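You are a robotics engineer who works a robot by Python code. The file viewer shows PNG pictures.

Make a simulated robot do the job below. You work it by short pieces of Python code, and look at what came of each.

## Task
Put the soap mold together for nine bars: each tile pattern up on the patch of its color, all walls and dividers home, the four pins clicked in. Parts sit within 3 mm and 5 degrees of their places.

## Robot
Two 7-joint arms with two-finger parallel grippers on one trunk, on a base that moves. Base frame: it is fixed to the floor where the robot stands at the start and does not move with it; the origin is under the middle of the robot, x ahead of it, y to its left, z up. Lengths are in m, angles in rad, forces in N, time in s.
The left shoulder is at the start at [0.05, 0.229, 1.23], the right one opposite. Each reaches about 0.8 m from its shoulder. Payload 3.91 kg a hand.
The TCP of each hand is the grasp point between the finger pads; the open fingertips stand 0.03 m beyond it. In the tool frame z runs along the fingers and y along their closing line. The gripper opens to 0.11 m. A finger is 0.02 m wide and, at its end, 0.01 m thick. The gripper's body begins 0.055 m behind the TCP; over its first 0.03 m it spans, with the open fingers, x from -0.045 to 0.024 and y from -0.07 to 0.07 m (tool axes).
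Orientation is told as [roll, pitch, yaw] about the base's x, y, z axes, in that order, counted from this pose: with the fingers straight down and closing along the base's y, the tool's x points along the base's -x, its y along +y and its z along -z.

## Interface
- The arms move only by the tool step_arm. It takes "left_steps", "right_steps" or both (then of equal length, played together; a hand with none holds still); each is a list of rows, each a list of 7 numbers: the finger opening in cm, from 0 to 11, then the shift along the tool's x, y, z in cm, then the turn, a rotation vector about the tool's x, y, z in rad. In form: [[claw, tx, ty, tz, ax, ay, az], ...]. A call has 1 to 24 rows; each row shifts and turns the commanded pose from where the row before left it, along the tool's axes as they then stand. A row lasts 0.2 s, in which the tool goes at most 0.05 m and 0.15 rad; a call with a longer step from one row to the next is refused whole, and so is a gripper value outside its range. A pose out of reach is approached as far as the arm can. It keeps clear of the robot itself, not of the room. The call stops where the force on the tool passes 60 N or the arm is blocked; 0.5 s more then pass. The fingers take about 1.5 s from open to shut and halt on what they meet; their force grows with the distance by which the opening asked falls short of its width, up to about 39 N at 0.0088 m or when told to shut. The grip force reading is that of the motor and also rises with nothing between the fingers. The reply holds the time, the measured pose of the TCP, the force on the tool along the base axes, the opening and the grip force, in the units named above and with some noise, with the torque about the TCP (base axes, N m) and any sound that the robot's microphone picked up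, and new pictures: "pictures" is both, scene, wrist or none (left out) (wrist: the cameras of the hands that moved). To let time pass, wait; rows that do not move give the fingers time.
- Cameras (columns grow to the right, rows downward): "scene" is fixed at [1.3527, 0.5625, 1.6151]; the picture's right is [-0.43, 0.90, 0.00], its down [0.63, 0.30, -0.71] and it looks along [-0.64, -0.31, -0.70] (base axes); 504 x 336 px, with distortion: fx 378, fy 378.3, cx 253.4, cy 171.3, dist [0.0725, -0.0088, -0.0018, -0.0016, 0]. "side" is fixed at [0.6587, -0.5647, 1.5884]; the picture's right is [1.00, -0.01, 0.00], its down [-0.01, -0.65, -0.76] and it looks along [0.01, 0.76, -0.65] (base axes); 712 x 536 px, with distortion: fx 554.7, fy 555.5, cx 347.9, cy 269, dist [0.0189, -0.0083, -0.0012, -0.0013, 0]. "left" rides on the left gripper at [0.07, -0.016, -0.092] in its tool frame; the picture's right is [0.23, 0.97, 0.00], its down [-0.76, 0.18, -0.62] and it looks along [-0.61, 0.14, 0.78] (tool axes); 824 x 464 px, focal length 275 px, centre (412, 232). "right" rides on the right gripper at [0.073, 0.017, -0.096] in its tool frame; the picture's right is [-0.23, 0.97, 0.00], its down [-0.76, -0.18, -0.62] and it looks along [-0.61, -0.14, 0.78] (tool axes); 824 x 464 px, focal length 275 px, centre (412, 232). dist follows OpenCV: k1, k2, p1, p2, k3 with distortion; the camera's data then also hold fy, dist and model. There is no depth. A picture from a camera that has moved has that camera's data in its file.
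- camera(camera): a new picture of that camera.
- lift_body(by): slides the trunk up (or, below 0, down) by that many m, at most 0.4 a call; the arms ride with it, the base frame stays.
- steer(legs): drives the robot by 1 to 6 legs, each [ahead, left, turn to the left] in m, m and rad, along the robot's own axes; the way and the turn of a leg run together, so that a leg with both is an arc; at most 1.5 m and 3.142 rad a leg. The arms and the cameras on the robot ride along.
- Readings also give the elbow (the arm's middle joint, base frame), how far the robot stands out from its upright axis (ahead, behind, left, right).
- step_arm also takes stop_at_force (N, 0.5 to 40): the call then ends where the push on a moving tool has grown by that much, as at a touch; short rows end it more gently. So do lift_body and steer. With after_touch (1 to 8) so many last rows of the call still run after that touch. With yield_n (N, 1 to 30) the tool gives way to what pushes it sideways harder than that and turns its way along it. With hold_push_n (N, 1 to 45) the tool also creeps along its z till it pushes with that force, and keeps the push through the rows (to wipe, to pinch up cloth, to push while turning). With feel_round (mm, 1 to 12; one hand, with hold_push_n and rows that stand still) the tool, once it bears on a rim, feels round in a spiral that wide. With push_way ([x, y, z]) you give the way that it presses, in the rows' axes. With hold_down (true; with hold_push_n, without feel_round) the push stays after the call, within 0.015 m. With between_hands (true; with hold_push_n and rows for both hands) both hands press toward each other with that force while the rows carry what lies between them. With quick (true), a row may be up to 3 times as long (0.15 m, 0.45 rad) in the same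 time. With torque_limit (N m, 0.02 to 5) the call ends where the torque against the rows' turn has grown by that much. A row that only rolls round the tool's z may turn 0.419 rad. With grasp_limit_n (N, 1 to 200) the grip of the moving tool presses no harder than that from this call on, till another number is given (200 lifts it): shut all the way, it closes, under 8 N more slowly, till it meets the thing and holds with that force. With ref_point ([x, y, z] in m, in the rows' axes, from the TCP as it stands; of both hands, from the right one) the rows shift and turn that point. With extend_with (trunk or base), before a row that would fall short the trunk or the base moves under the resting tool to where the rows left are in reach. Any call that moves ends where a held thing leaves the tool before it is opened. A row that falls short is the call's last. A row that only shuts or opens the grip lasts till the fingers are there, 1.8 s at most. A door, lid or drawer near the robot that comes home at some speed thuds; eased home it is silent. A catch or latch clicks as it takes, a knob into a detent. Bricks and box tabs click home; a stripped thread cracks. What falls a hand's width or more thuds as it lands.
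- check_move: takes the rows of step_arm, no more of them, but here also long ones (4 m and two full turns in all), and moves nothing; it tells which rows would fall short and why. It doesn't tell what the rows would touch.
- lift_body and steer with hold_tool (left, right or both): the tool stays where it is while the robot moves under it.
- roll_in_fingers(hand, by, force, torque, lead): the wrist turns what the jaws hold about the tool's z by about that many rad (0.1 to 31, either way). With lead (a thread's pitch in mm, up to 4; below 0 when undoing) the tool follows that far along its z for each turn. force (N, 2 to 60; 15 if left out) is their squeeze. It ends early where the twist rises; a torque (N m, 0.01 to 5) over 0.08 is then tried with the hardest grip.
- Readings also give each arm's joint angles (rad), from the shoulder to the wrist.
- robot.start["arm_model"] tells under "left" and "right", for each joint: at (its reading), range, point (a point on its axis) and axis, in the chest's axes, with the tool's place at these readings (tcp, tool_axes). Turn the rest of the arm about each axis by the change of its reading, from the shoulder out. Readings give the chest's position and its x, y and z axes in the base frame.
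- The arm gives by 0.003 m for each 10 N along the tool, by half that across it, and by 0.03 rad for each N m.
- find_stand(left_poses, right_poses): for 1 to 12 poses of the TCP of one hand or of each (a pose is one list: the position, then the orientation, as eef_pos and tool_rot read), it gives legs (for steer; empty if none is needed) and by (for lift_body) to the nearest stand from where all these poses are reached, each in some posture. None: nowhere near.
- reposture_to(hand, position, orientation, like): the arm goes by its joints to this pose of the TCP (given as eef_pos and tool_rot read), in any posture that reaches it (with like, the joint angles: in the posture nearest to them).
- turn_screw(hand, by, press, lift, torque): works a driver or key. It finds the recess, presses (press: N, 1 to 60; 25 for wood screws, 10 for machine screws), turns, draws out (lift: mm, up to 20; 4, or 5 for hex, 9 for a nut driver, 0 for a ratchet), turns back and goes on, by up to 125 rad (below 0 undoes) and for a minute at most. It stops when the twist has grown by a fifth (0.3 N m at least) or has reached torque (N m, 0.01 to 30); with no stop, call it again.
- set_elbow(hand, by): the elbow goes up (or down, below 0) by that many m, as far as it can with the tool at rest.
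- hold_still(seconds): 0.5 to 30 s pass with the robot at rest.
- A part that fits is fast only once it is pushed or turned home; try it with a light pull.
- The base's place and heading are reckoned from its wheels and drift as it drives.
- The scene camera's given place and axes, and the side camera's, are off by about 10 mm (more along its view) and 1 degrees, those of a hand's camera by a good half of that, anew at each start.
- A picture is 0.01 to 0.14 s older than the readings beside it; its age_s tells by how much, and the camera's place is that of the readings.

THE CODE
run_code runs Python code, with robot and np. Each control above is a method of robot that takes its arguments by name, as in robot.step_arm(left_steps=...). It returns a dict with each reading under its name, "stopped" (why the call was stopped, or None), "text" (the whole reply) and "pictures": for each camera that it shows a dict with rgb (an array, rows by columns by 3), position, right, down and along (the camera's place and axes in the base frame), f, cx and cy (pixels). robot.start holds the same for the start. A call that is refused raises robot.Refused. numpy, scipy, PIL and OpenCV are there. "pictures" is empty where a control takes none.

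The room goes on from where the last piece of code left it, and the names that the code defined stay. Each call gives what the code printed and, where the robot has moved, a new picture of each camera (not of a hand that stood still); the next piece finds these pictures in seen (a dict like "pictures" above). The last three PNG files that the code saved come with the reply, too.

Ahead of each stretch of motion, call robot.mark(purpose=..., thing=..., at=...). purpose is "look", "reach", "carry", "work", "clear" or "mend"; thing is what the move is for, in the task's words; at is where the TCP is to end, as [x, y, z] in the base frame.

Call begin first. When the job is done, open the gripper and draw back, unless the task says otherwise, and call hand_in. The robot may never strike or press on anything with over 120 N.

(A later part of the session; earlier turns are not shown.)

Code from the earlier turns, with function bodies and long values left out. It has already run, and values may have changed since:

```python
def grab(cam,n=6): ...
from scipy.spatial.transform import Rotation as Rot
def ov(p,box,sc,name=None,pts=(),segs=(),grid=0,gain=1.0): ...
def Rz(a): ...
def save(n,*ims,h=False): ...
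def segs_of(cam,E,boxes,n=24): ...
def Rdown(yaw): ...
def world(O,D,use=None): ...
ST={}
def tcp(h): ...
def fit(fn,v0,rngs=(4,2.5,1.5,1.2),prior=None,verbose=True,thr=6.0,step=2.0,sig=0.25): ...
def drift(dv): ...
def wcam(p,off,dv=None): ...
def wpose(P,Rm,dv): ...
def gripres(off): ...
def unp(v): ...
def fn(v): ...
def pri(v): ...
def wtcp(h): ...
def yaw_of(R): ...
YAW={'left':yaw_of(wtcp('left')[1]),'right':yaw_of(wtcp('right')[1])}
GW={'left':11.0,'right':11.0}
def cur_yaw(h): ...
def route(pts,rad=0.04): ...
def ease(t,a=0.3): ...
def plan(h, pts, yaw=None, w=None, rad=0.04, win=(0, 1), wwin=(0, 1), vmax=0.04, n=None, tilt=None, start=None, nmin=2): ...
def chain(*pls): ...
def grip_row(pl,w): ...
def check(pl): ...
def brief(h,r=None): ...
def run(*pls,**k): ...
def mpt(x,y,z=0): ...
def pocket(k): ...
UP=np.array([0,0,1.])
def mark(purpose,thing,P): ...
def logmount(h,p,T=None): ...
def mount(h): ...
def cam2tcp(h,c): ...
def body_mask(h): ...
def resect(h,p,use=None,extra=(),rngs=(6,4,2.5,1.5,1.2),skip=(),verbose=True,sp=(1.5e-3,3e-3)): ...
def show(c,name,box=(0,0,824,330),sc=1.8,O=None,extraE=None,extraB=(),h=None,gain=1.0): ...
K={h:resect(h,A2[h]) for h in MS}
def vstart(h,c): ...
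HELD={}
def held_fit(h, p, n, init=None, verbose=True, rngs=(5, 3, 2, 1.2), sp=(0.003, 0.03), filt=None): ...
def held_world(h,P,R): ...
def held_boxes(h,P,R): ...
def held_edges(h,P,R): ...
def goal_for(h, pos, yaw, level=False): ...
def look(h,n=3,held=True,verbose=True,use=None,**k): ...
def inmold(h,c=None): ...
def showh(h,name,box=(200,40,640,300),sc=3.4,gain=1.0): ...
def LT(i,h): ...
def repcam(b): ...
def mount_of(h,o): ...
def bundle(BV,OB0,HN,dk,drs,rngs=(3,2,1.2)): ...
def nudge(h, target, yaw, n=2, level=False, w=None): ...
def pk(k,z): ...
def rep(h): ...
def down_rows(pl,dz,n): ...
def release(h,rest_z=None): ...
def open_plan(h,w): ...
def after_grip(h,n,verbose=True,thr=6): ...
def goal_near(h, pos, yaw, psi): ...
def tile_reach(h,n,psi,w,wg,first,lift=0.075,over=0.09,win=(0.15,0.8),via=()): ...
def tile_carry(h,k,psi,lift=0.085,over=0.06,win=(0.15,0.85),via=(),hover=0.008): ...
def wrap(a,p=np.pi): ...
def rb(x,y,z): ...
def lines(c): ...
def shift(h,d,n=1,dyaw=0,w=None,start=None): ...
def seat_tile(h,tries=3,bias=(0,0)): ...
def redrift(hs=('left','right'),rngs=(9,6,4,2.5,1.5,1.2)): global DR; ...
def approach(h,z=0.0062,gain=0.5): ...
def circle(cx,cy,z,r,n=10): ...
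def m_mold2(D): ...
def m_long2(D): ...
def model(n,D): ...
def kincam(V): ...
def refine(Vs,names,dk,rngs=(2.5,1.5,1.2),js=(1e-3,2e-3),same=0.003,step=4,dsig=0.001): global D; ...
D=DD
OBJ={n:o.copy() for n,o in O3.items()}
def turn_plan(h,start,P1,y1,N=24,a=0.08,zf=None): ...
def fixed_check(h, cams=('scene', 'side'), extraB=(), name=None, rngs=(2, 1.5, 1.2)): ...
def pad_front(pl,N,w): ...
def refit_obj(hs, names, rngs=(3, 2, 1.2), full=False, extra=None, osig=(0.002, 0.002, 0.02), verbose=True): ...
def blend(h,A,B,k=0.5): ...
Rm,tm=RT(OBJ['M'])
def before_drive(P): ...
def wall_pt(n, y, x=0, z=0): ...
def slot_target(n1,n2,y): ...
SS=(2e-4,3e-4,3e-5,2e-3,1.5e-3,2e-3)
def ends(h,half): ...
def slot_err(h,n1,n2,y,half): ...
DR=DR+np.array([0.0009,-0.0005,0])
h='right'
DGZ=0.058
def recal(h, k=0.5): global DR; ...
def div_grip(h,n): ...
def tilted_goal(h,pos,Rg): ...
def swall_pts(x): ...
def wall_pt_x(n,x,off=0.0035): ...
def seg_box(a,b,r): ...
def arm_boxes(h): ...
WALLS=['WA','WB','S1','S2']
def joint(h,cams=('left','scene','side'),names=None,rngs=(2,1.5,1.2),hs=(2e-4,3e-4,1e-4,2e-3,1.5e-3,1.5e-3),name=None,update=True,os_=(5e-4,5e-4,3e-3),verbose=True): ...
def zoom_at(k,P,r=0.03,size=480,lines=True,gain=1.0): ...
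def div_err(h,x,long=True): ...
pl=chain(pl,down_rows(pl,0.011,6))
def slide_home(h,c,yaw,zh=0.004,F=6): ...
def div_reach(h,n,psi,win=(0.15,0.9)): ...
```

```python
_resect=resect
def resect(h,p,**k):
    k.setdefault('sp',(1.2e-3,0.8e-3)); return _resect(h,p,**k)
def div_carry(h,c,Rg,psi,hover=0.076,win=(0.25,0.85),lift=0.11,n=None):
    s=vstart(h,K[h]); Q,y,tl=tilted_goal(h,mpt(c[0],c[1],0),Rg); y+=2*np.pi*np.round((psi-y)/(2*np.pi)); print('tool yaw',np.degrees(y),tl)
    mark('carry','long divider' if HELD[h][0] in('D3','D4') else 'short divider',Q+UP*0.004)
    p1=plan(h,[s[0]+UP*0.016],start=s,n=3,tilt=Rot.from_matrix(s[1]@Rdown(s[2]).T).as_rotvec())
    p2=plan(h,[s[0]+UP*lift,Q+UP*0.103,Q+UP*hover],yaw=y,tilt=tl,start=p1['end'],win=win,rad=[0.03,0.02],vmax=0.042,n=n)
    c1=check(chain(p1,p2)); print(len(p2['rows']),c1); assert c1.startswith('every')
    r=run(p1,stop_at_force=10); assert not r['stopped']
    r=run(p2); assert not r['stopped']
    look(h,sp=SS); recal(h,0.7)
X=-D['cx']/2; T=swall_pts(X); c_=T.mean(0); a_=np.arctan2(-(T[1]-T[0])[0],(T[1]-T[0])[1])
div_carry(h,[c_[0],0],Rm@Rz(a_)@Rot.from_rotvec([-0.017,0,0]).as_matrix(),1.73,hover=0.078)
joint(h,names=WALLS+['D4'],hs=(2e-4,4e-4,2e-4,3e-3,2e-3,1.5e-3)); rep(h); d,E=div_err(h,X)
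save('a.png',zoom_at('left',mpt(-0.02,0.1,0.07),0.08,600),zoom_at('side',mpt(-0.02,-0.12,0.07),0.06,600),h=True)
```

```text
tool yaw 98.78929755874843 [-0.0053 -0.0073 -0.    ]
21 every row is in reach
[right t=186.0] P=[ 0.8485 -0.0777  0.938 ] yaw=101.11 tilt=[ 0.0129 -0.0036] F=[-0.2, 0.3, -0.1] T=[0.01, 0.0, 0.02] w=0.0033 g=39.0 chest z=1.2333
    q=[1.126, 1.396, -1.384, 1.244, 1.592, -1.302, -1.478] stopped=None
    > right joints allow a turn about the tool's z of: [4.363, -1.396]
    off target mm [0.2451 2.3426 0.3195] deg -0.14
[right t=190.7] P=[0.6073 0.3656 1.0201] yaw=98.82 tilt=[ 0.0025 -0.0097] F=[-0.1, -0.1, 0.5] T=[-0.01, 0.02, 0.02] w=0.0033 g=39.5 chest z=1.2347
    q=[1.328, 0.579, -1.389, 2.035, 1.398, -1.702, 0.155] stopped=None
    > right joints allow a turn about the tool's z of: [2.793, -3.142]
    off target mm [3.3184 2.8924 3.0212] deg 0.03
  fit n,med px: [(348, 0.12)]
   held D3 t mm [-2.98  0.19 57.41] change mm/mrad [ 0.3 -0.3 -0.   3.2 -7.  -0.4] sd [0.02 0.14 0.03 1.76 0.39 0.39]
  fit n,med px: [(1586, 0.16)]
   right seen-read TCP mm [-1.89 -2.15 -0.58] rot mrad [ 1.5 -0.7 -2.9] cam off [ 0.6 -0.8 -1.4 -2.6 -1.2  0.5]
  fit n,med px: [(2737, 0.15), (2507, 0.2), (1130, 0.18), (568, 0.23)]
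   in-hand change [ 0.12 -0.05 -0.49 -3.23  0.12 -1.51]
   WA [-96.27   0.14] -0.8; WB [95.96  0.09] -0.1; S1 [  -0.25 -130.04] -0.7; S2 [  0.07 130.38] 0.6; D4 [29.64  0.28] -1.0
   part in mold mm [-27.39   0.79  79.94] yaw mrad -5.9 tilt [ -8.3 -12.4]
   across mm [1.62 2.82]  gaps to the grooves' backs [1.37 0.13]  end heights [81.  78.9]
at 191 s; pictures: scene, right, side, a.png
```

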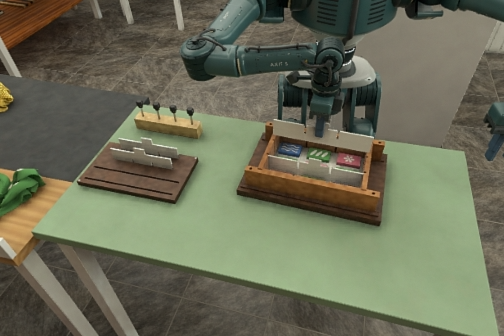

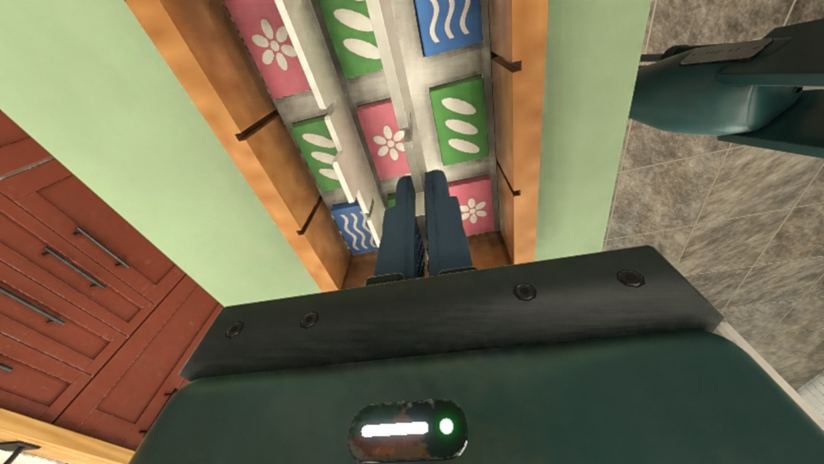

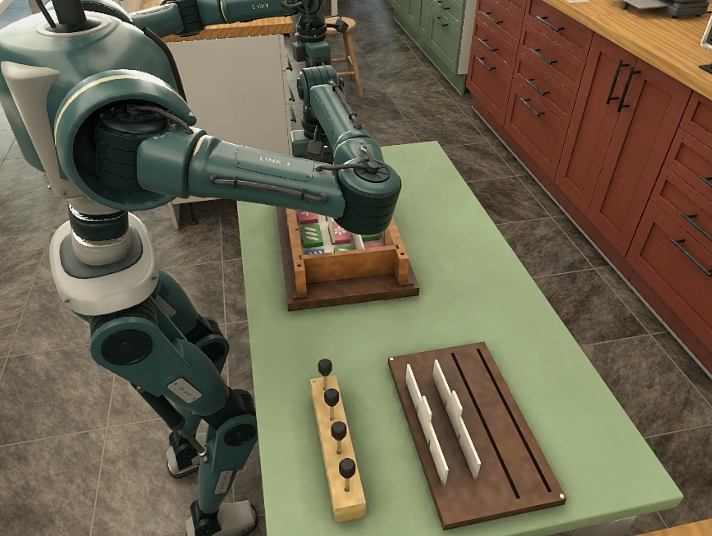

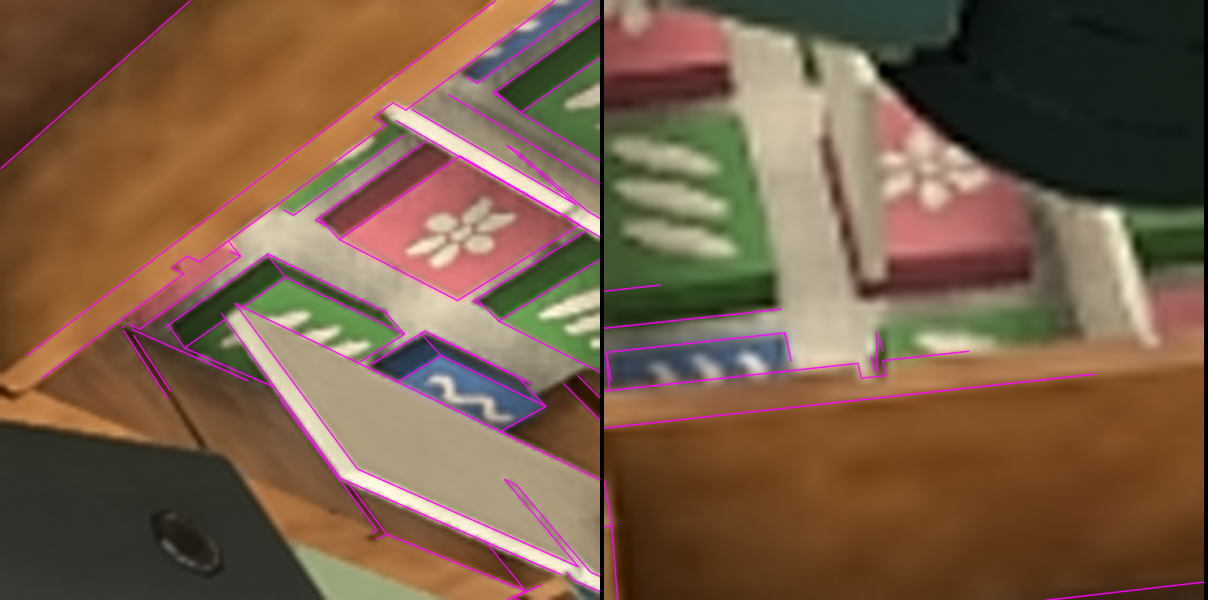

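```python
def arm_boxes(h):
    P,R=wtcp(h); el=wpose(np.array(ST[h+'_elbow']),np.eye(3),DR)[0]; wr=P-R[:,2]*0.19
    sh=wpose(np.array(ST['chest position'])+np.array([0.05,0.229 if h=='left' else -0.229,0])@np.array(ST['chest axes']),np.eye(3),DR)[0]
    return [seg_box(sh,el,0.044),seg_box(el,wr,0.036),(R,P,(-0.04,-0.04,-0.23),(0.04,0.04,-0.1)),(R,P,(-0.05,-0.065,-0.125),(0.03,0.065,-0.054)),(R,P,(0.03,-0.01,-0.15),(0.11,0.045,-0.075))]
def move_part(h,dpos,drot,n=3):
    # shift and turn the held part about its own origin, both in the mold's axes
    P,R=cam2tcp(h,K[h]); Ro,to=held_world(h,P,R); dv_=Rm@np.array(drot,float); dR=Rot.from_rotvec(dv_).as_matrix(); P1=to+Rm@np.array(dpos,float)-dR@(to-P); rows=[]; Rk=R
    for k in range(n):
        rows.append([float(GW[h]),*map(float,100*(P1-P)/n@Rk),*map(float,(dv_/n)@Rk)]); Rk=Rot.from_rotvec(dv_/n).as_matrix()@Rk
    return dict(h=h,rows=rows,Ps=np.array([P,P1]),Rs=[R,Rk],end=(P1,Rk,YAW[h]+dv_[2],GW[h]))
r=run(move_part(h,[-0.0019,-0.0007,0.0645-0.07994],[-0.004,0.008,0.003],n=4))
look(h,sp=(1e-5,1e-4),verbose=False); joint(h,names=WALLS+['D4'],hs=(1e-4,1e-4,1e-4,1e-3,1e-3,1e-3),os_=(2e-4,2e-4,2e-3)); rep(h); d,E=div_err(h,X)
save('a.png',zoom_at('left',mpt(X,0.126,0.062),0.03,600),zoom_at('side',mpt(X,-0.126,0.062),0.04,600),h=True)
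```

```text
[right t=191.7] P=[0.6049 0.3643 1.0026] yaw=98.71 tilt=[-0.0027 -0.0024] F=[0.1, 0.3, -0.5] T=[-0.01, -0.01, 0.02] w=0.0033 g=39.0 chest z=1.2347
    q=[1.299, 0.581, -1.41, 2.026, 1.368, -1.679, 0.143] stopped=None
    > right joints allow a turn about the tool's z of: [2.967, -3.142]
    off target mm [ 1.0813  1.4848 -1.4558] deg -0.25
  fit n,med px: [(2757, 0.14), (2434, 0.21), (1158, 0.18), (731, 0.22)]
   in-hand change [ 0.03  0.06 -0.01 -0.76 -0.34 -0.19]
   WA [-96.39   0.07] -0.1; WB [95.99  0.19] 0.1; S1 [  -0.2  -130.07] -1.3; S2 [  0.08 130.38] 0.9; D4 [29.64  0.31] -0.6
   part in mold mm [-28.22  -0.27  63.5 ] yaw mrad -4.6 tilt [-10.9  -3.8]
   across mm [0.9  1.82]  gaps to the grooves' backs [0.32 1.19]  end heights [64.9 62.1]
at 192 s; pictures: scene, right, side, a.png
```

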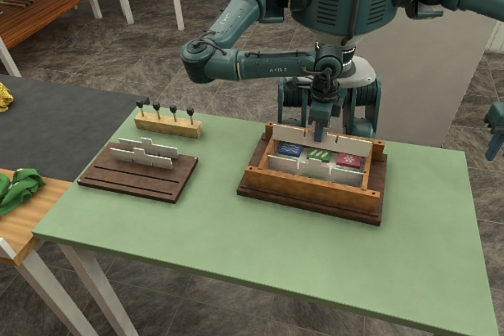

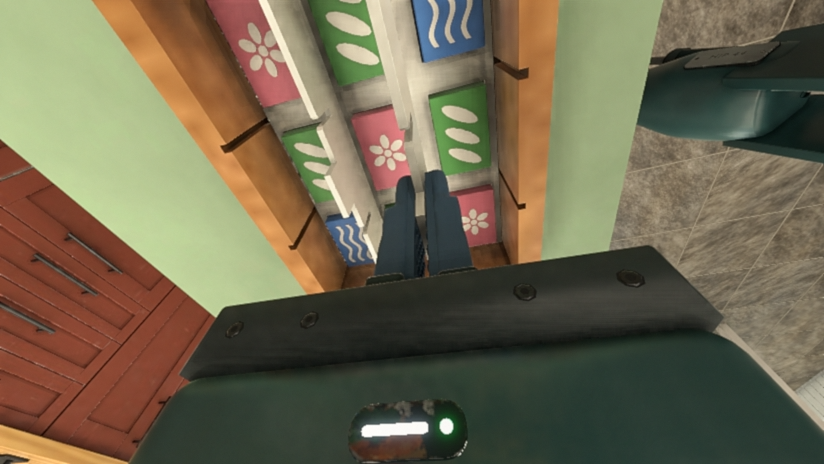

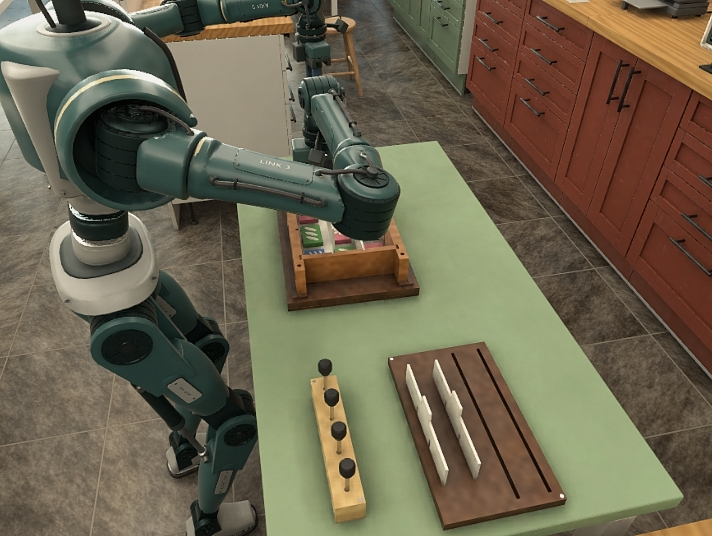

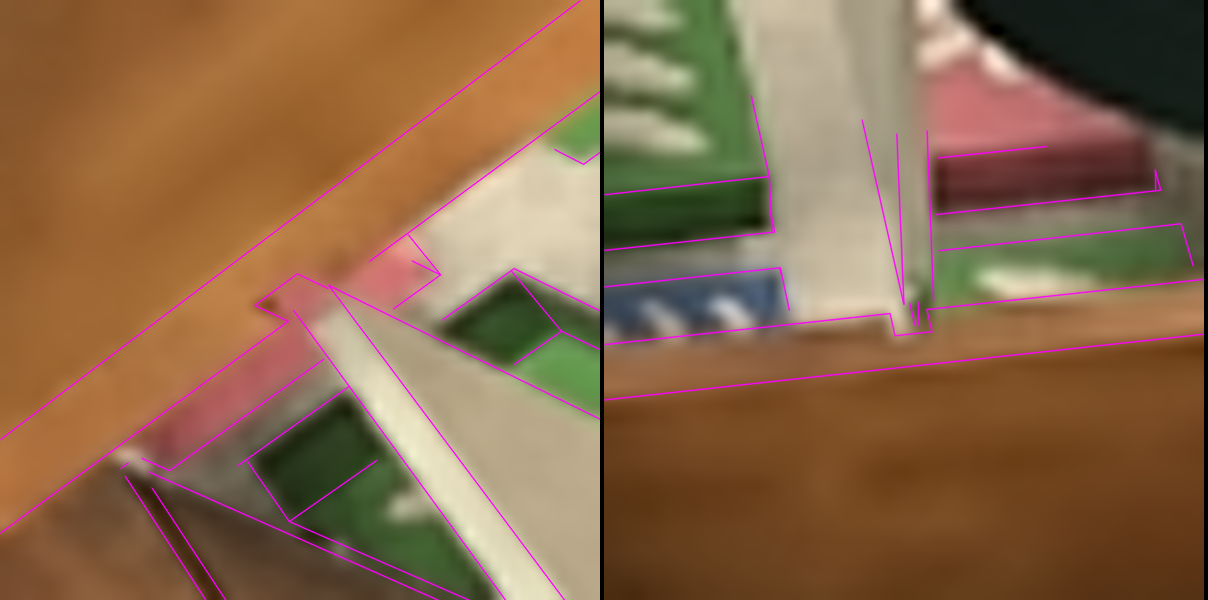

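```python
import inspect
h='right'; X=-D['cx']/2
mark('carry','long divider',wtcp(h)[0]-UP*0.0595)
pl=shift(h,[-0.0012,0.0003,-0.0005],n=1,dyaw=0.003); pl=chain(pl,down_rows(pl,0.011,4))
r=run(pl,stop_at_force=2.5)
look(h,sp=(1e-5,1e-4),verbose=False); joint(h,names=WALLS+['D4']); rep(h); div_err(h,X)
```

```text
[right t=193.2] P=[0.6035 0.3635 0.9973] yaw=98.71 tilt=[-0.0007 -0.0021] F=[0.5, 0.3, -0.5] T=[-0.01, -0.03, 0.04] w=0.0033 g=39.0 chest z=1.2346
    q=[1.288, 0.581, -1.417, 2.03, 1.354, -1.672, 0.147] stopped=stopped in row 5 (right hand): the force on the tool changed by as much as was asked; the commanded pose now lies on the row's line, as far along as the tool got
    > right joints allow a turn about the tool's z of: [2.967, -3.142]
    > stopped in row 5 (right hand): the force on the tool changed by as much as was asked; the commanded pose now lies on the row's line, as far along as the tool got
    off target mm [-0.2513  0.9443  5.739 ] deg -0.23
  fit n,med px: [(2798, 0.14), (2418, 0.2), (1135, 0.17), (706, 0.21)]
   in-hand change [ 0.02 -0.1  -0.03 -1.91 -0.22 -0.3 ]
   WA [-96.35   0.09] 0.3; WB [96.01  0.28] 0.1; S1 [  -0.22 -130.07] -1.3; S2 [  0.02 130.39] 1.2; D4 [29.65  0.49] -0.5
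   part in mold mm [-30.32  -0.03  58.24] yaw mrad -4.3 tilt [-11.9  -5.4]
   across mm [-1.14 -0.26]  gaps to the grooves' backs [0.57 0.95]  end heights [59.8 56.7]
at 193 s; pictures: scene, right, side
```

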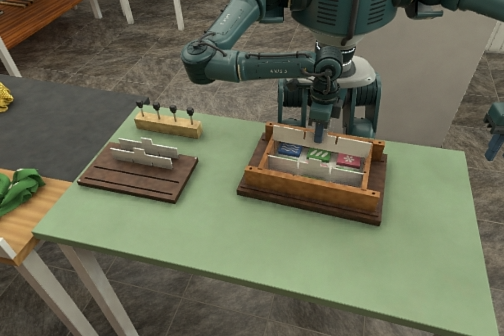

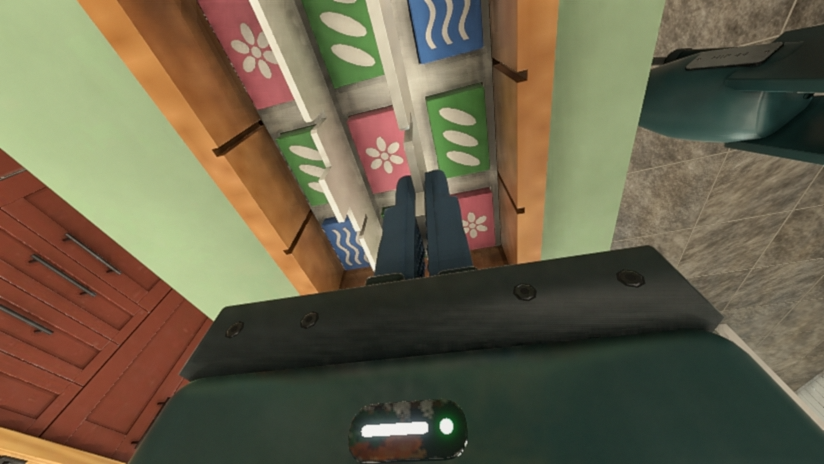

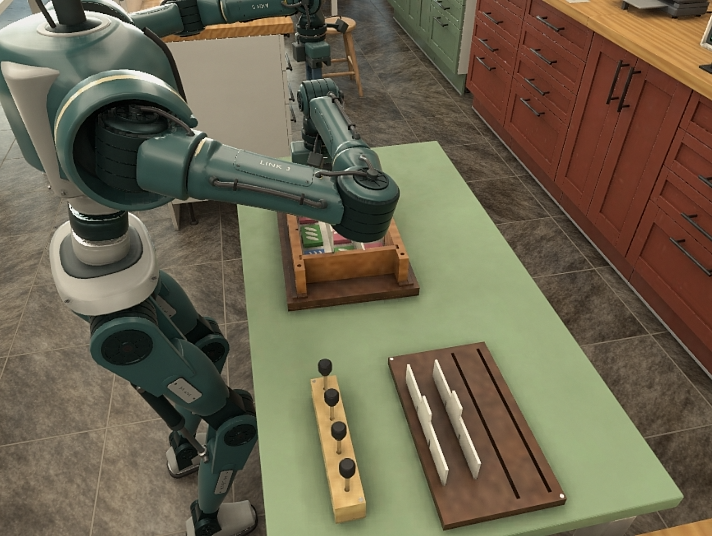

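```python
pl=shift(h,[0.0007,0.0001,0.0003],n=2,dyaw=0.0036); pl=chain(pl,down_rows(pl,0.008,4))
r=run(pl,stop_at_force=2.5)
look(h,sp=(1e-5,1e-4),verbose=False); joint(h,names=WALLS+['D4']); rep(h); div_err(h,X)
```

```text
[right t=194.7] P=[0.6032 0.3641 0.9895] yaw=98.71 tilt=[-0.0027 -0.0024] F=[-0.1, -0.8, -0.7] T=[-0.03, -0.03, 0.02] w=0.0033 g=38.9 chest z=1.2347
    q=[1.274, 0.581, -1.428, 2.023, 1.337, -1.66, 0.141] stopped=None
    > right joints allow a turn about the tool's z of: [2.967, -3.142]
    off target mm [-0.2498  1.5008 -0.637 ] deg -0.3
  fit n,med px: [(2868, 0.15), (2443, 0.21), (1142, 0.17), (710, 0.21)]
   in-hand change [-0.02  0.02  0.05  0.26  0.17  0.24]
   WA [-96.34   0.04] 0.4; WB [96.01  0.21] -0.0; S1 [  -0.21 -130.09] -1.6; S2 [  0.13 130.39] 1.9; D4 [29.66  0.37] -0.7
   part in mold mm [-29.63   0.31  50.61] yaw mrad -4.4 tilt [-12.1  -4.1]
   across mm [-0.47  0.33]  gaps to the grooves' backs [0.91 0.6 ]  end heights [52.2 49.1]
at 195 s; pictures: scene, right, side
```

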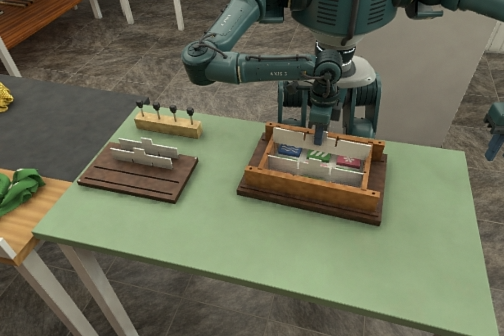

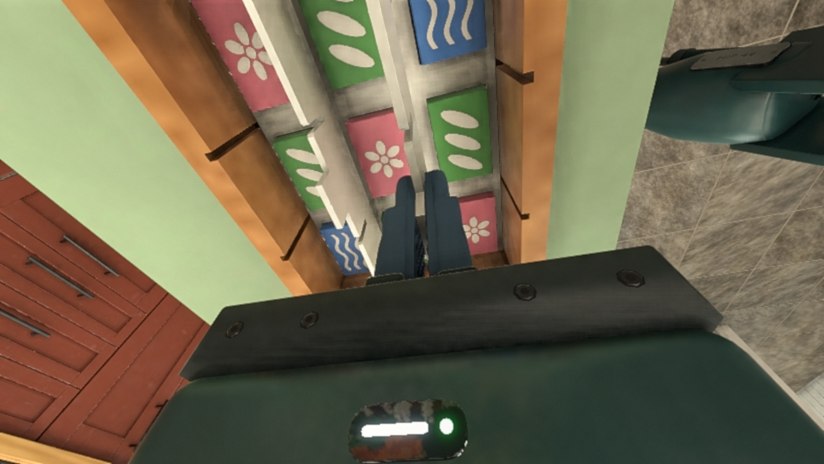

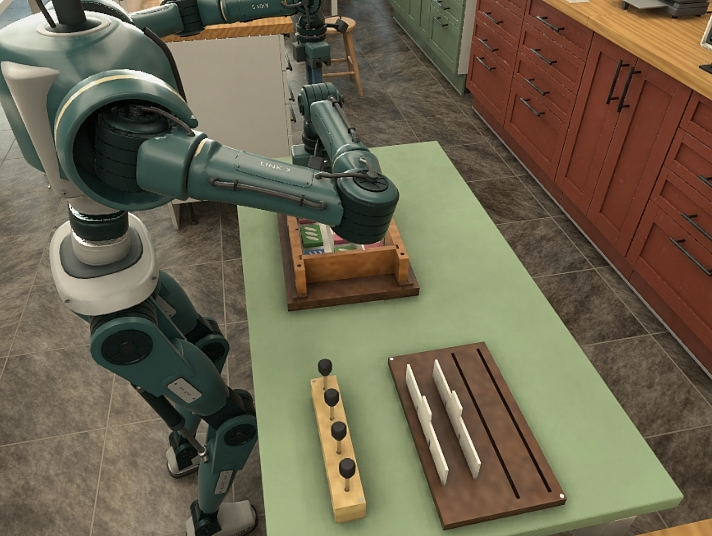

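```python
slide_home(h,[-0.0296,0.0001],-0.0015); joint(h,names=WALLS+['D4']); rep(h); div_err(h,X)
```

```text
[right t=197.8] P=[0.6044 0.3635 0.9433] yaw=99.11 tilt=[ 0.0102 -0.0004] F=[0.0, -0.1, 0.3] T=[0.17, 0.04, 0.01] w=0.0033 g=39.0 chest z=1.2346
    q=[1.19, 0.59, -1.482, 1.99, 1.23, -1.573, 0.103] stopped=stopped in row 11 (right hand): the force on the tool changed by as much as was asked; the commanded pose now lies on the row's line, as far along as the tool got
    > right joints allow a turn about the tool's z of: [3.142, -3.142]
    > stopped in row 11 (right hand): the force on the tool changed by as much as was asked; the commanded pose now lies on the row's line, as far along as the tool got
    off target mm [0.548  1.41   2.2895] deg -0.07
   part in mold mm [-29.15  -0.08   3.97] yaw mrad 2.3 tilt [-0.3 -9.2]
  fit n,med px: [(3028, 0.17), (2183, 0.23), (1014, 0.17), (537, 0.22)]
   in-hand change [-0.01  0.09 -0.02  0.13  0.17  0.24]
   WA [-96.18   0.03] 0.0; WB [95.99  0.28] 0.3; S1 [   0.13 -130.43] 0.5; S2 [ -0.2  130.31] 0.9; D4 [29.99  0.45] 2.7
   part in mold mm [-29.08  -0.06   4.36] yaw mrad 4.5 tilt [ 0.3 -3.5]
   across mm [0.89 0.07]  gaps to the grooves' backs [0.94 0.9 ]  end heights [4.3 4.4]
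at 198 s; pictures: scene, right, side
```

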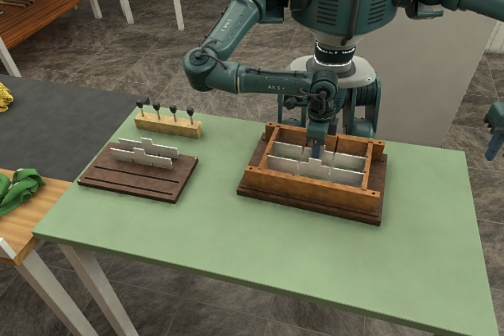

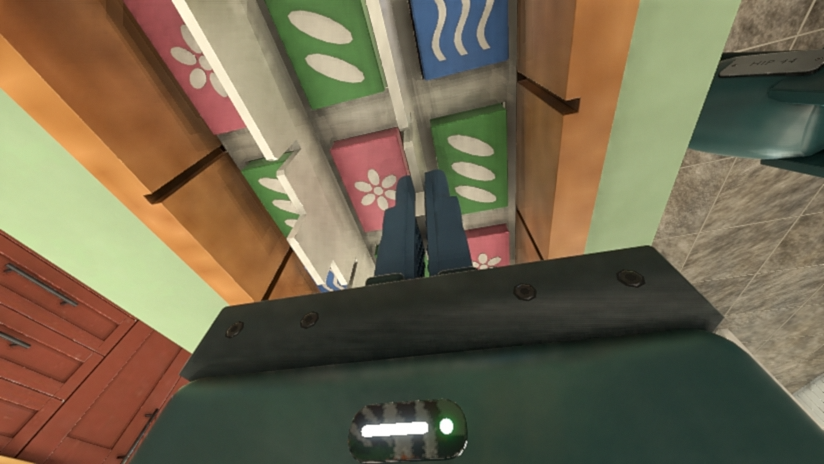

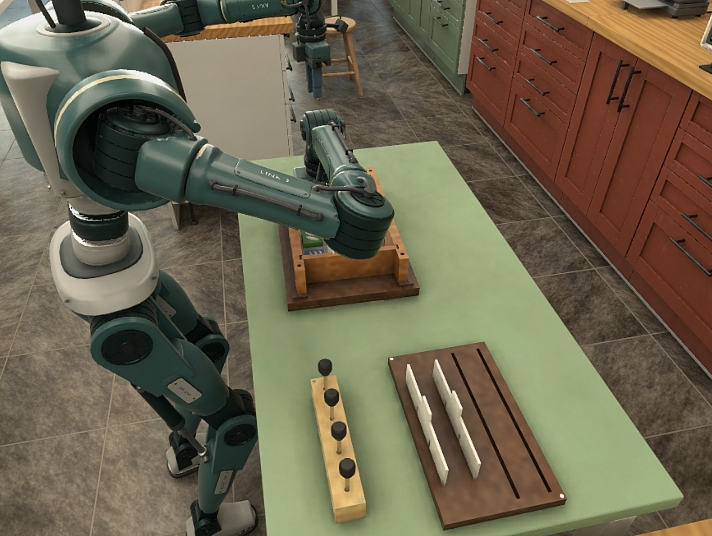

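```python
div_reach(h,'D2',OBJ['D2'][3]+np.pi/2)
print(OBJ['D3'])
s=vstart(h,K[h]); print('seen-read',((s[0]-wtcp(h)[0])*1e3).round(1),(s[2]-cur_yaw(h))*1e3)
```

```text
20 every row is in reach
[right t=202.4] P=[ 0.8028 -0.085   0.9814] yaw=100.71 tilt=[-0.0101  0.0103] F=[1.0, -0.2, -0.2] T=[-0.01, -0.01, 0.01] w=0.0224 g=0.0 chest z=1.2347
    q=[1.056, 1.573, -1.257, 1.503, 1.58, -1.382, -1.377] stopped=None
    > right joints allow a turn about the tool's z of: [4.363, -1.571]
    off target mm [-1.4214  0.769   1.0833] deg -0.49
  fit n,med px: [(344, 0.1)]
   right seen-read TCP mm [-0.45 -0.83 -0.31] rot mrad [-1.2 -1.   0.4] cam off [ 0.1 -0.1 -0.1  0.2 -0.5  0.5]
[0.6038 0.3655 0.8857 0.1617]
seen-read [-0.4 -0.8 -0.3] 0.3571155184525221
at 202 s; pictures: scene, right, side
```

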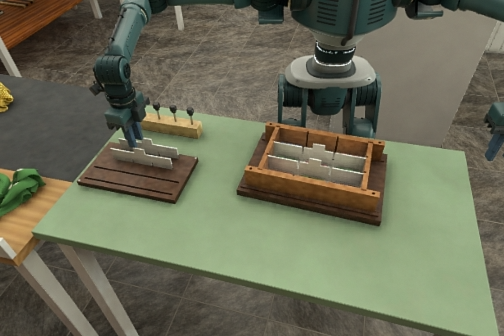

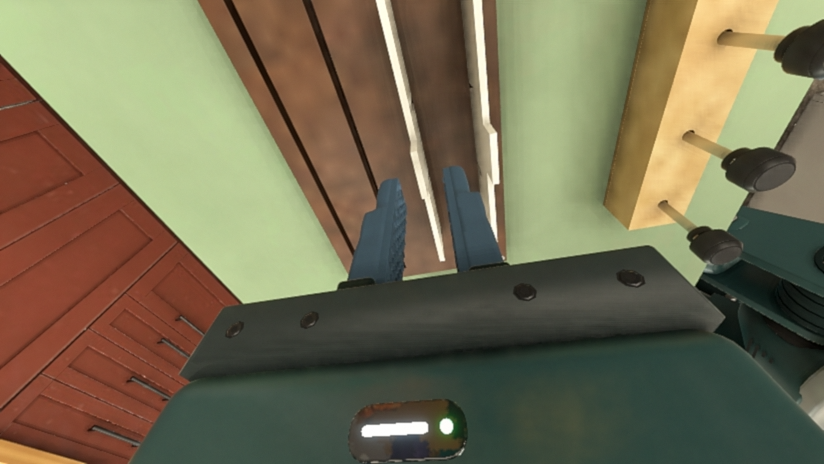

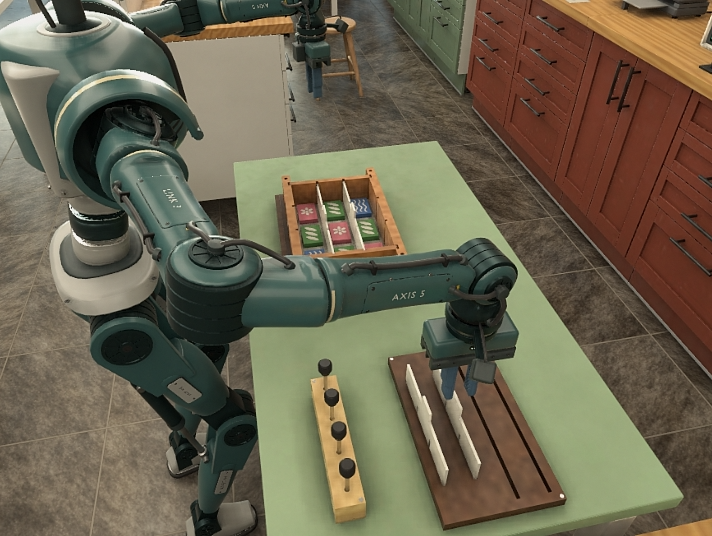

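```python
PINV=[K[h]]
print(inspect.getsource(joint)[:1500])
print([k for k in K])
joint(h,names=WALLS+['D4','D3'],update=False)
s=vstart(h,K[h]); G=OBJ['D2'][:3]+UP*DGZ
for y in (0.042,-0.042):
  for psi in (OBJ['M'][3],OBJ['M'][3]+np.pi):
    Q=mpt(0,y,DGZ)
    p2=plan(h,[s[0]+UP*0.05,Q+UP*0.11,Q+UP*0.076,Q+UP*0.004],yaw=psi,start=s,win=(0.2,0.8),rad=0.02,vmax=0.042)
    print(y,np.degrees(psi),len(p2['rows']),check(p2))
save(ov(K[h].p,(330,0,824,300),2.2,segs=segs_of(K[h],*world(OBJ,D),12)),'a.png') if False else None
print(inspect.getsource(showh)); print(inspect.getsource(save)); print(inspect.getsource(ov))
```

```text
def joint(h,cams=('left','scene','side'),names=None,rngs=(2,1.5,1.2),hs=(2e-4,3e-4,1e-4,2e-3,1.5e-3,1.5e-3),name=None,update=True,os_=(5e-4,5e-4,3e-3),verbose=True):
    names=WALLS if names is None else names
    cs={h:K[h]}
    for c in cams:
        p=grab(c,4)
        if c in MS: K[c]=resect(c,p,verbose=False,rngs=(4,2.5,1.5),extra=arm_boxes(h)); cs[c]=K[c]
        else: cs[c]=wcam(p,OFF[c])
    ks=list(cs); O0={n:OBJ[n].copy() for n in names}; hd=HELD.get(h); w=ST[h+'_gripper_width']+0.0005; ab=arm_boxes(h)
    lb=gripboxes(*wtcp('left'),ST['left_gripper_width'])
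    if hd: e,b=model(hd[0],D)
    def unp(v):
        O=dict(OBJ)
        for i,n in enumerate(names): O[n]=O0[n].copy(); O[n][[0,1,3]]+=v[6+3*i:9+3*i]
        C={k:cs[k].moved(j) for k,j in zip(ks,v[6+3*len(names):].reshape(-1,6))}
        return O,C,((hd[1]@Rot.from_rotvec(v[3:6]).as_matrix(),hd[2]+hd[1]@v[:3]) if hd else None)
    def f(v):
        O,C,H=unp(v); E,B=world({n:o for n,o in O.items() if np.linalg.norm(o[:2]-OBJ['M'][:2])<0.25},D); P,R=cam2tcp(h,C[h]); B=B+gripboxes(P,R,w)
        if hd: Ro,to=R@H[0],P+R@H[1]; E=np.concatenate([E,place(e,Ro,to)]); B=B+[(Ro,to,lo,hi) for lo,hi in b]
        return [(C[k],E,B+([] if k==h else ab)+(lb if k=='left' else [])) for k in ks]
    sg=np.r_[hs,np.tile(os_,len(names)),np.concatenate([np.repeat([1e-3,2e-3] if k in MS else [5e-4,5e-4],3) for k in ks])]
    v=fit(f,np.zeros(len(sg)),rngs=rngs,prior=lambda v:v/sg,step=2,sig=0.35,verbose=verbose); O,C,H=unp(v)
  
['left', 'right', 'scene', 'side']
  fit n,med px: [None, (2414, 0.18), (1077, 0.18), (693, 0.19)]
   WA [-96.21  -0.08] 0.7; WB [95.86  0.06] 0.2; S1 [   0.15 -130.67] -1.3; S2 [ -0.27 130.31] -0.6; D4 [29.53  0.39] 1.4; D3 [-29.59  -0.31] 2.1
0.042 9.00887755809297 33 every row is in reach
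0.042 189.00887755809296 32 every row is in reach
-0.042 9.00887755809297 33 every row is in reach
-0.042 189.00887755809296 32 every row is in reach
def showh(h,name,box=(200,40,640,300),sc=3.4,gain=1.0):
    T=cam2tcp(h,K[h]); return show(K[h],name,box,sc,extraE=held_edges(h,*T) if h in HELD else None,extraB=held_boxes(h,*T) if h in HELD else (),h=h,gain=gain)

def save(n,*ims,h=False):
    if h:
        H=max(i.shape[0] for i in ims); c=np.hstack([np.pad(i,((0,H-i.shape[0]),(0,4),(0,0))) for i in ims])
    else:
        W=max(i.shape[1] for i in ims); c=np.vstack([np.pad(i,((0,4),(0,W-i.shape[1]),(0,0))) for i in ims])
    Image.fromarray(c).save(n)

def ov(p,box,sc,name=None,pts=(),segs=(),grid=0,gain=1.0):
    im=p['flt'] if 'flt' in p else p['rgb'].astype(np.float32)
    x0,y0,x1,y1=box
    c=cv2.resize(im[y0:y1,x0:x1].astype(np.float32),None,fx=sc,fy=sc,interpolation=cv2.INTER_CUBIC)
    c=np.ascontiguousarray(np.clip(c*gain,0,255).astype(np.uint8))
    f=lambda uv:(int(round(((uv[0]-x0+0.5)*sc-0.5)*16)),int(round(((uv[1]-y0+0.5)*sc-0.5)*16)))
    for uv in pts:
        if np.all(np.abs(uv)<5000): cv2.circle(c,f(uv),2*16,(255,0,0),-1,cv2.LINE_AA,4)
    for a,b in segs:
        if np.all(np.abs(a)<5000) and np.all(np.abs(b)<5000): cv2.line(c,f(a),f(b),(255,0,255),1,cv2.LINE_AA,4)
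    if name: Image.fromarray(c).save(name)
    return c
at 202 s; pictures: scene, side
```

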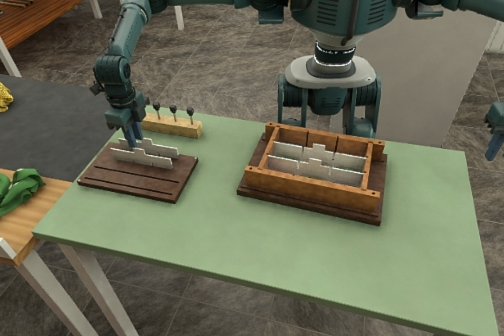

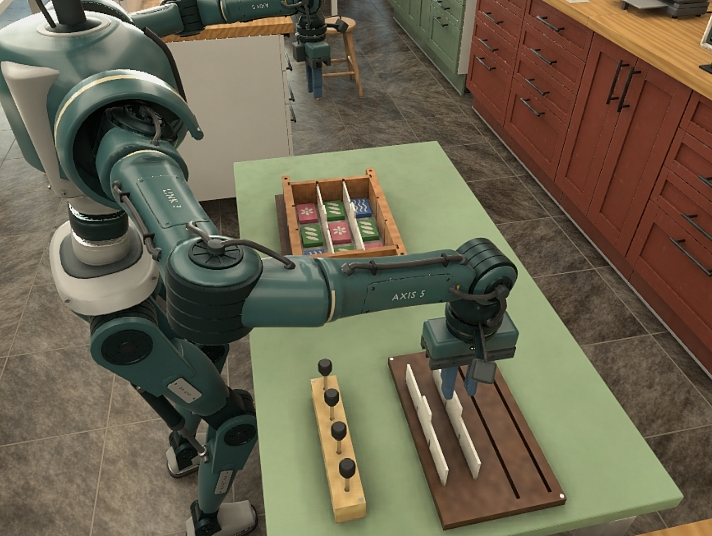

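```python
OBJ['D3']=np.r_[mpt(-0.02959,-0.0003,0.004),OBJ['M'][3]+0.0015]; OBJ['D4']=np.r_[mpt(0.02955,0.0004,0.004),OBJ['M'][3]+0.0005]
div_grip(h,'D2'); PINV.append(K[h])
showh(h,'a.png',(250,0,600,300),2.6)
```

```text
[right t=203.7] P=[ 0.8052 -0.0856  0.9283] yaw=101.17 tilt=[ 0.0065 -0.0018] F=[0.0, 0.1, 0.6] T=[-0.02, 0.0, 0.04] w=0.0224 g=0.0 chest z=1.2347
    q=[0.969, 1.524, -1.314, 1.44, 1.593, -1.22, -1.408] stopped=None
    > right joints allow a turn about the tool's z of: [4.363, -1.571]
    off target mm [0.9962 0.1102 1.9833] deg -0.03
  fit n,med px: [(390, 0.13)]
   right seen-read TCP mm [ 0.22 -0.18 -0.01] rot mrad [ 0.1 -1.1  1.9] cam off [-1.   0.2  0.7 -0.8  0.1 -0. ]
   off [ 1.2 -0.3  6. ] 1.4
[right t=204.6] P=[ 0.8035 -0.0858  0.9212] yaw=101.23 tilt=[-0.0063  0.0008] F=[0.5, -0.5, 0.0] T=[0.01, 0.04, -0.01] w=0.0034 g=38.4 chest z=1.2347
    q=[0.96, 1.515, -1.321, 1.44, 1.581, -1.213, -1.398] stopped=None
    > right joints allow a turn about the tool's z of: [4.363, -1.571]
    off target mm [-0.6961 -0.0138 -1.1167] deg -0.0
  fit n,med px: [(440, 0.13)]
   gripped D2 in tool mm [-0.89  0.04 58.73] rot [    3.5    -6.  -1571.8] moved [-0.  -0.1  0.8] seen-read [ 0.9 -0.6  1.9]
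at 205 s; pictures: scene, right, side, a.png
```

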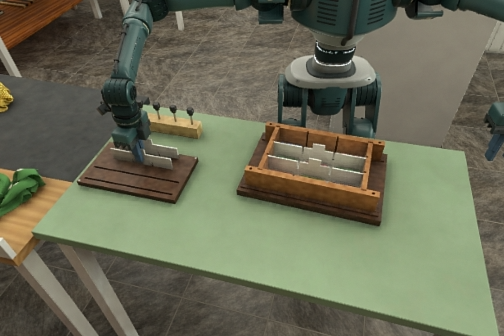

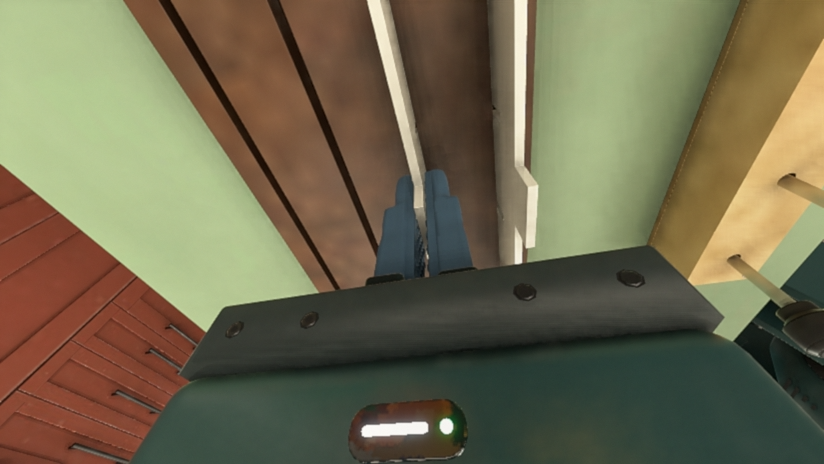

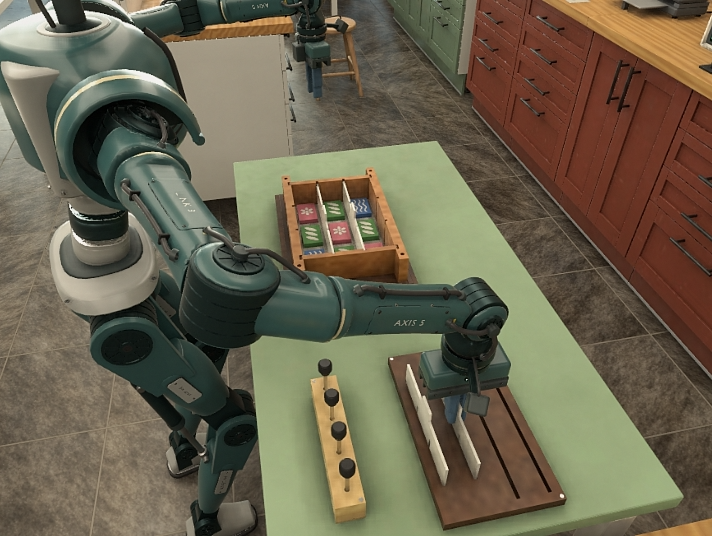

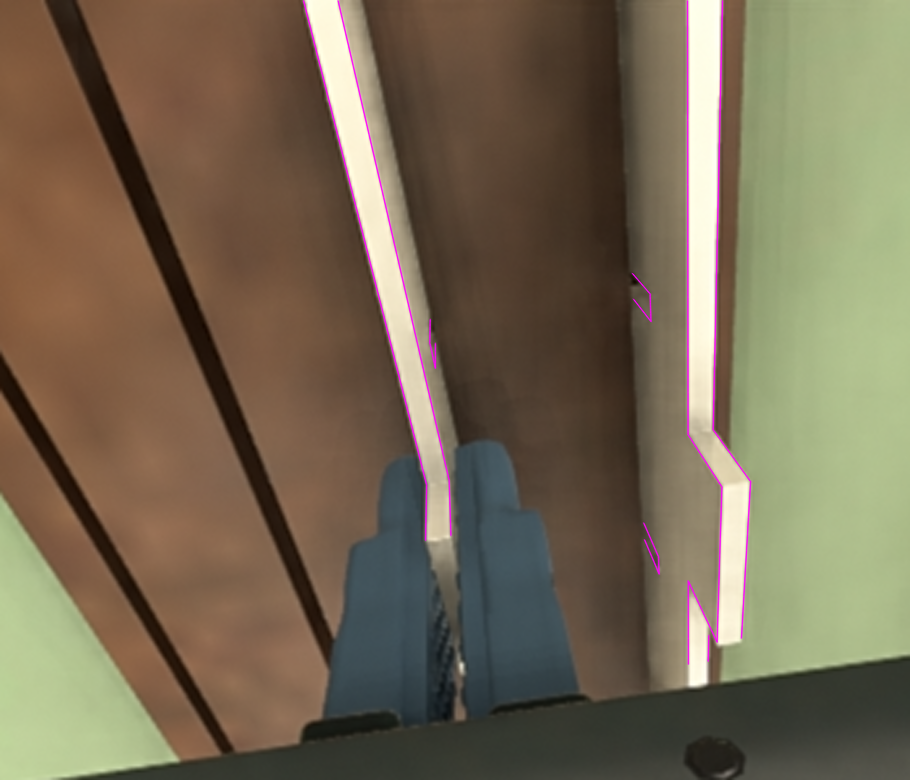

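```python
Y=D['cy']/2
c,a=slot_target('WA','WB',Y); print(c*1e3,a*1e3)
div_carry(h,[c[0],c[1]],Rm@Rz(np.pi/2+a),OBJ['M'][3]+np.pi,hover=0.074)
WD=WALLS+['D4','D3']
joint(h,names=WD); rep(h); print(ends(h,D['dls'])*1e3)
```

```text
[-0.1025 42.1863  0.    ] 1.4147653826609576
tool yaw 189.14887472593472 [-0.0007 -0.0062  0.    ]
32 every row is in reach
[right t=205.7] P=[ 0.8044 -0.0839  0.9372] yaw=101.23 tilt=[-0.0073  0.0006] F=[-1.0, 0.8, -0.3] T=[-0.03, -0.02, 0.05] w=0.0033 g=39.3 chest z=1.2347
    q=[0.979, 1.532, -1.299, 1.463, 1.578, -1.255, -1.391] stopped=None
    > right joints allow a turn about the tool's z of: [4.363, -1.571]
    off target mm [-0.0204  2.5121 -1.8513] deg -0.07
[right t=212.7] P=[0.6264 0.4141 1.0151] yaw=189.42 tilt=[ 0.0008 -0.0049] F=[-0.3, 0.1, -1.4] T=[-0.03, 0.02, 0.01] w=0.0033 g=38.9 chest z=1.2337
    q=[1.321, 0.431, -1.374, 1.82, 1.367, -1.712, -1.504] stopped=None
    > right joints allow a turn about the tool's z of: [4.538, -1.396]
    off target mm [0.1113 2.084  0.7079] deg 0.27
  fit n,med px: [(327, 0.11)]
   held D2 t mm [-1.08  0.14 58.73] change mm/mrad [-0.1  0.2 -0.   0.1  2.6 -0.3] sd [0.02 0.16 0.03 1.74 0.36 0.37]
  fit n,med px: [(1450, 0.23)]
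   right seen-read TCP mm [ 1.78 -2.52 -0.63] rot mrad [ 3.3  1.3 -0. ] cam off [ 0.8 -0.4 -1.4 -1.3 -2.9 -1.5]
  fit n,med px: [(2629, 0.18), (2008, 0.3), (1068, 0.21), (1037, 0.25)]
   in-hand change [ 0.03  1.23  0.43 -3.96 -0.2  -1.44]
   WA [-96.67   0.05] -1.1; WB [95.34  0.07] -1.7; S1 [  -0.79 -130.77] 2.5; S2 [ -0.51 130.56] -1.1; D4 [29.13  0.12] 1.5; D3 [-30.1   -0.76] 3.0
   part in mold mm [-0.16 41.65 74.79] yaw mrad 1575.9 tilt [ 2.5 -0.4]
[[-90.9233  41.1926  74.7454]
 [ 90.6044  42.1129  74.8265]]
at 213 s; pictures: scene, right, side
```

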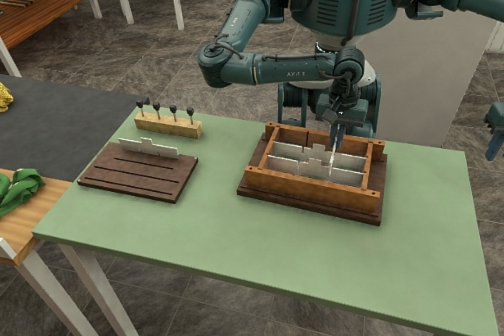

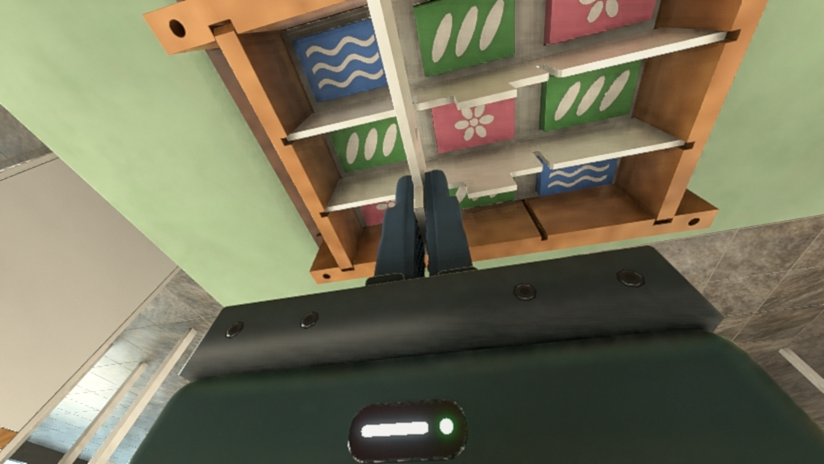

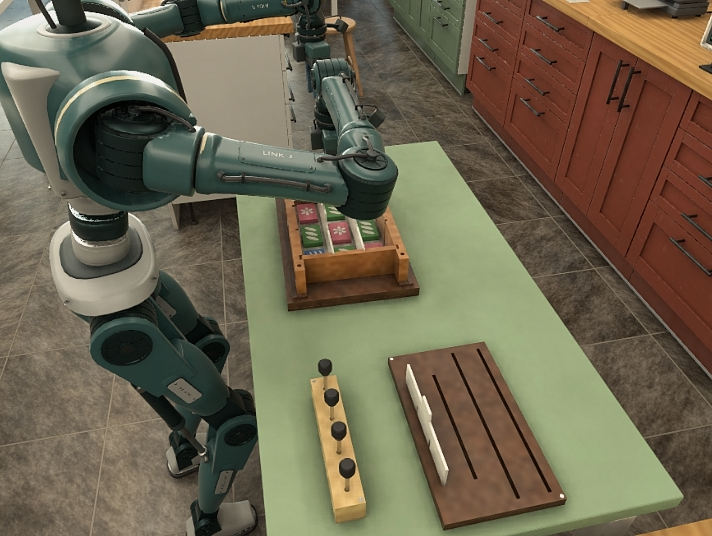

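```python
div_err(h,Y,long=False)
c,E,B=joint.F['left']
save('a.png',zoom_at('left',mpt(0,Y,0.08),r=0.13,size=1000))
save('b.png',zoom_at('left',mpt(-0.09,Y,0.075),r=0.03,size=480),zoom_at('left',mpt(0.09,Y,0.075),r=0.03,size=480),h=True)
c,E,B=joint.F['right']
save('c.png',ov(c.p,(130,0,740,300),1.9,segs=segs_of(c,E,B,12)))
```

```text
across mm [-0.88  0.  ]  gaps to the grooves' backs [1.72 0.82]  end heights [74.7 74.8]
at 213 s; pictures: a.png, b.png, c.png
```

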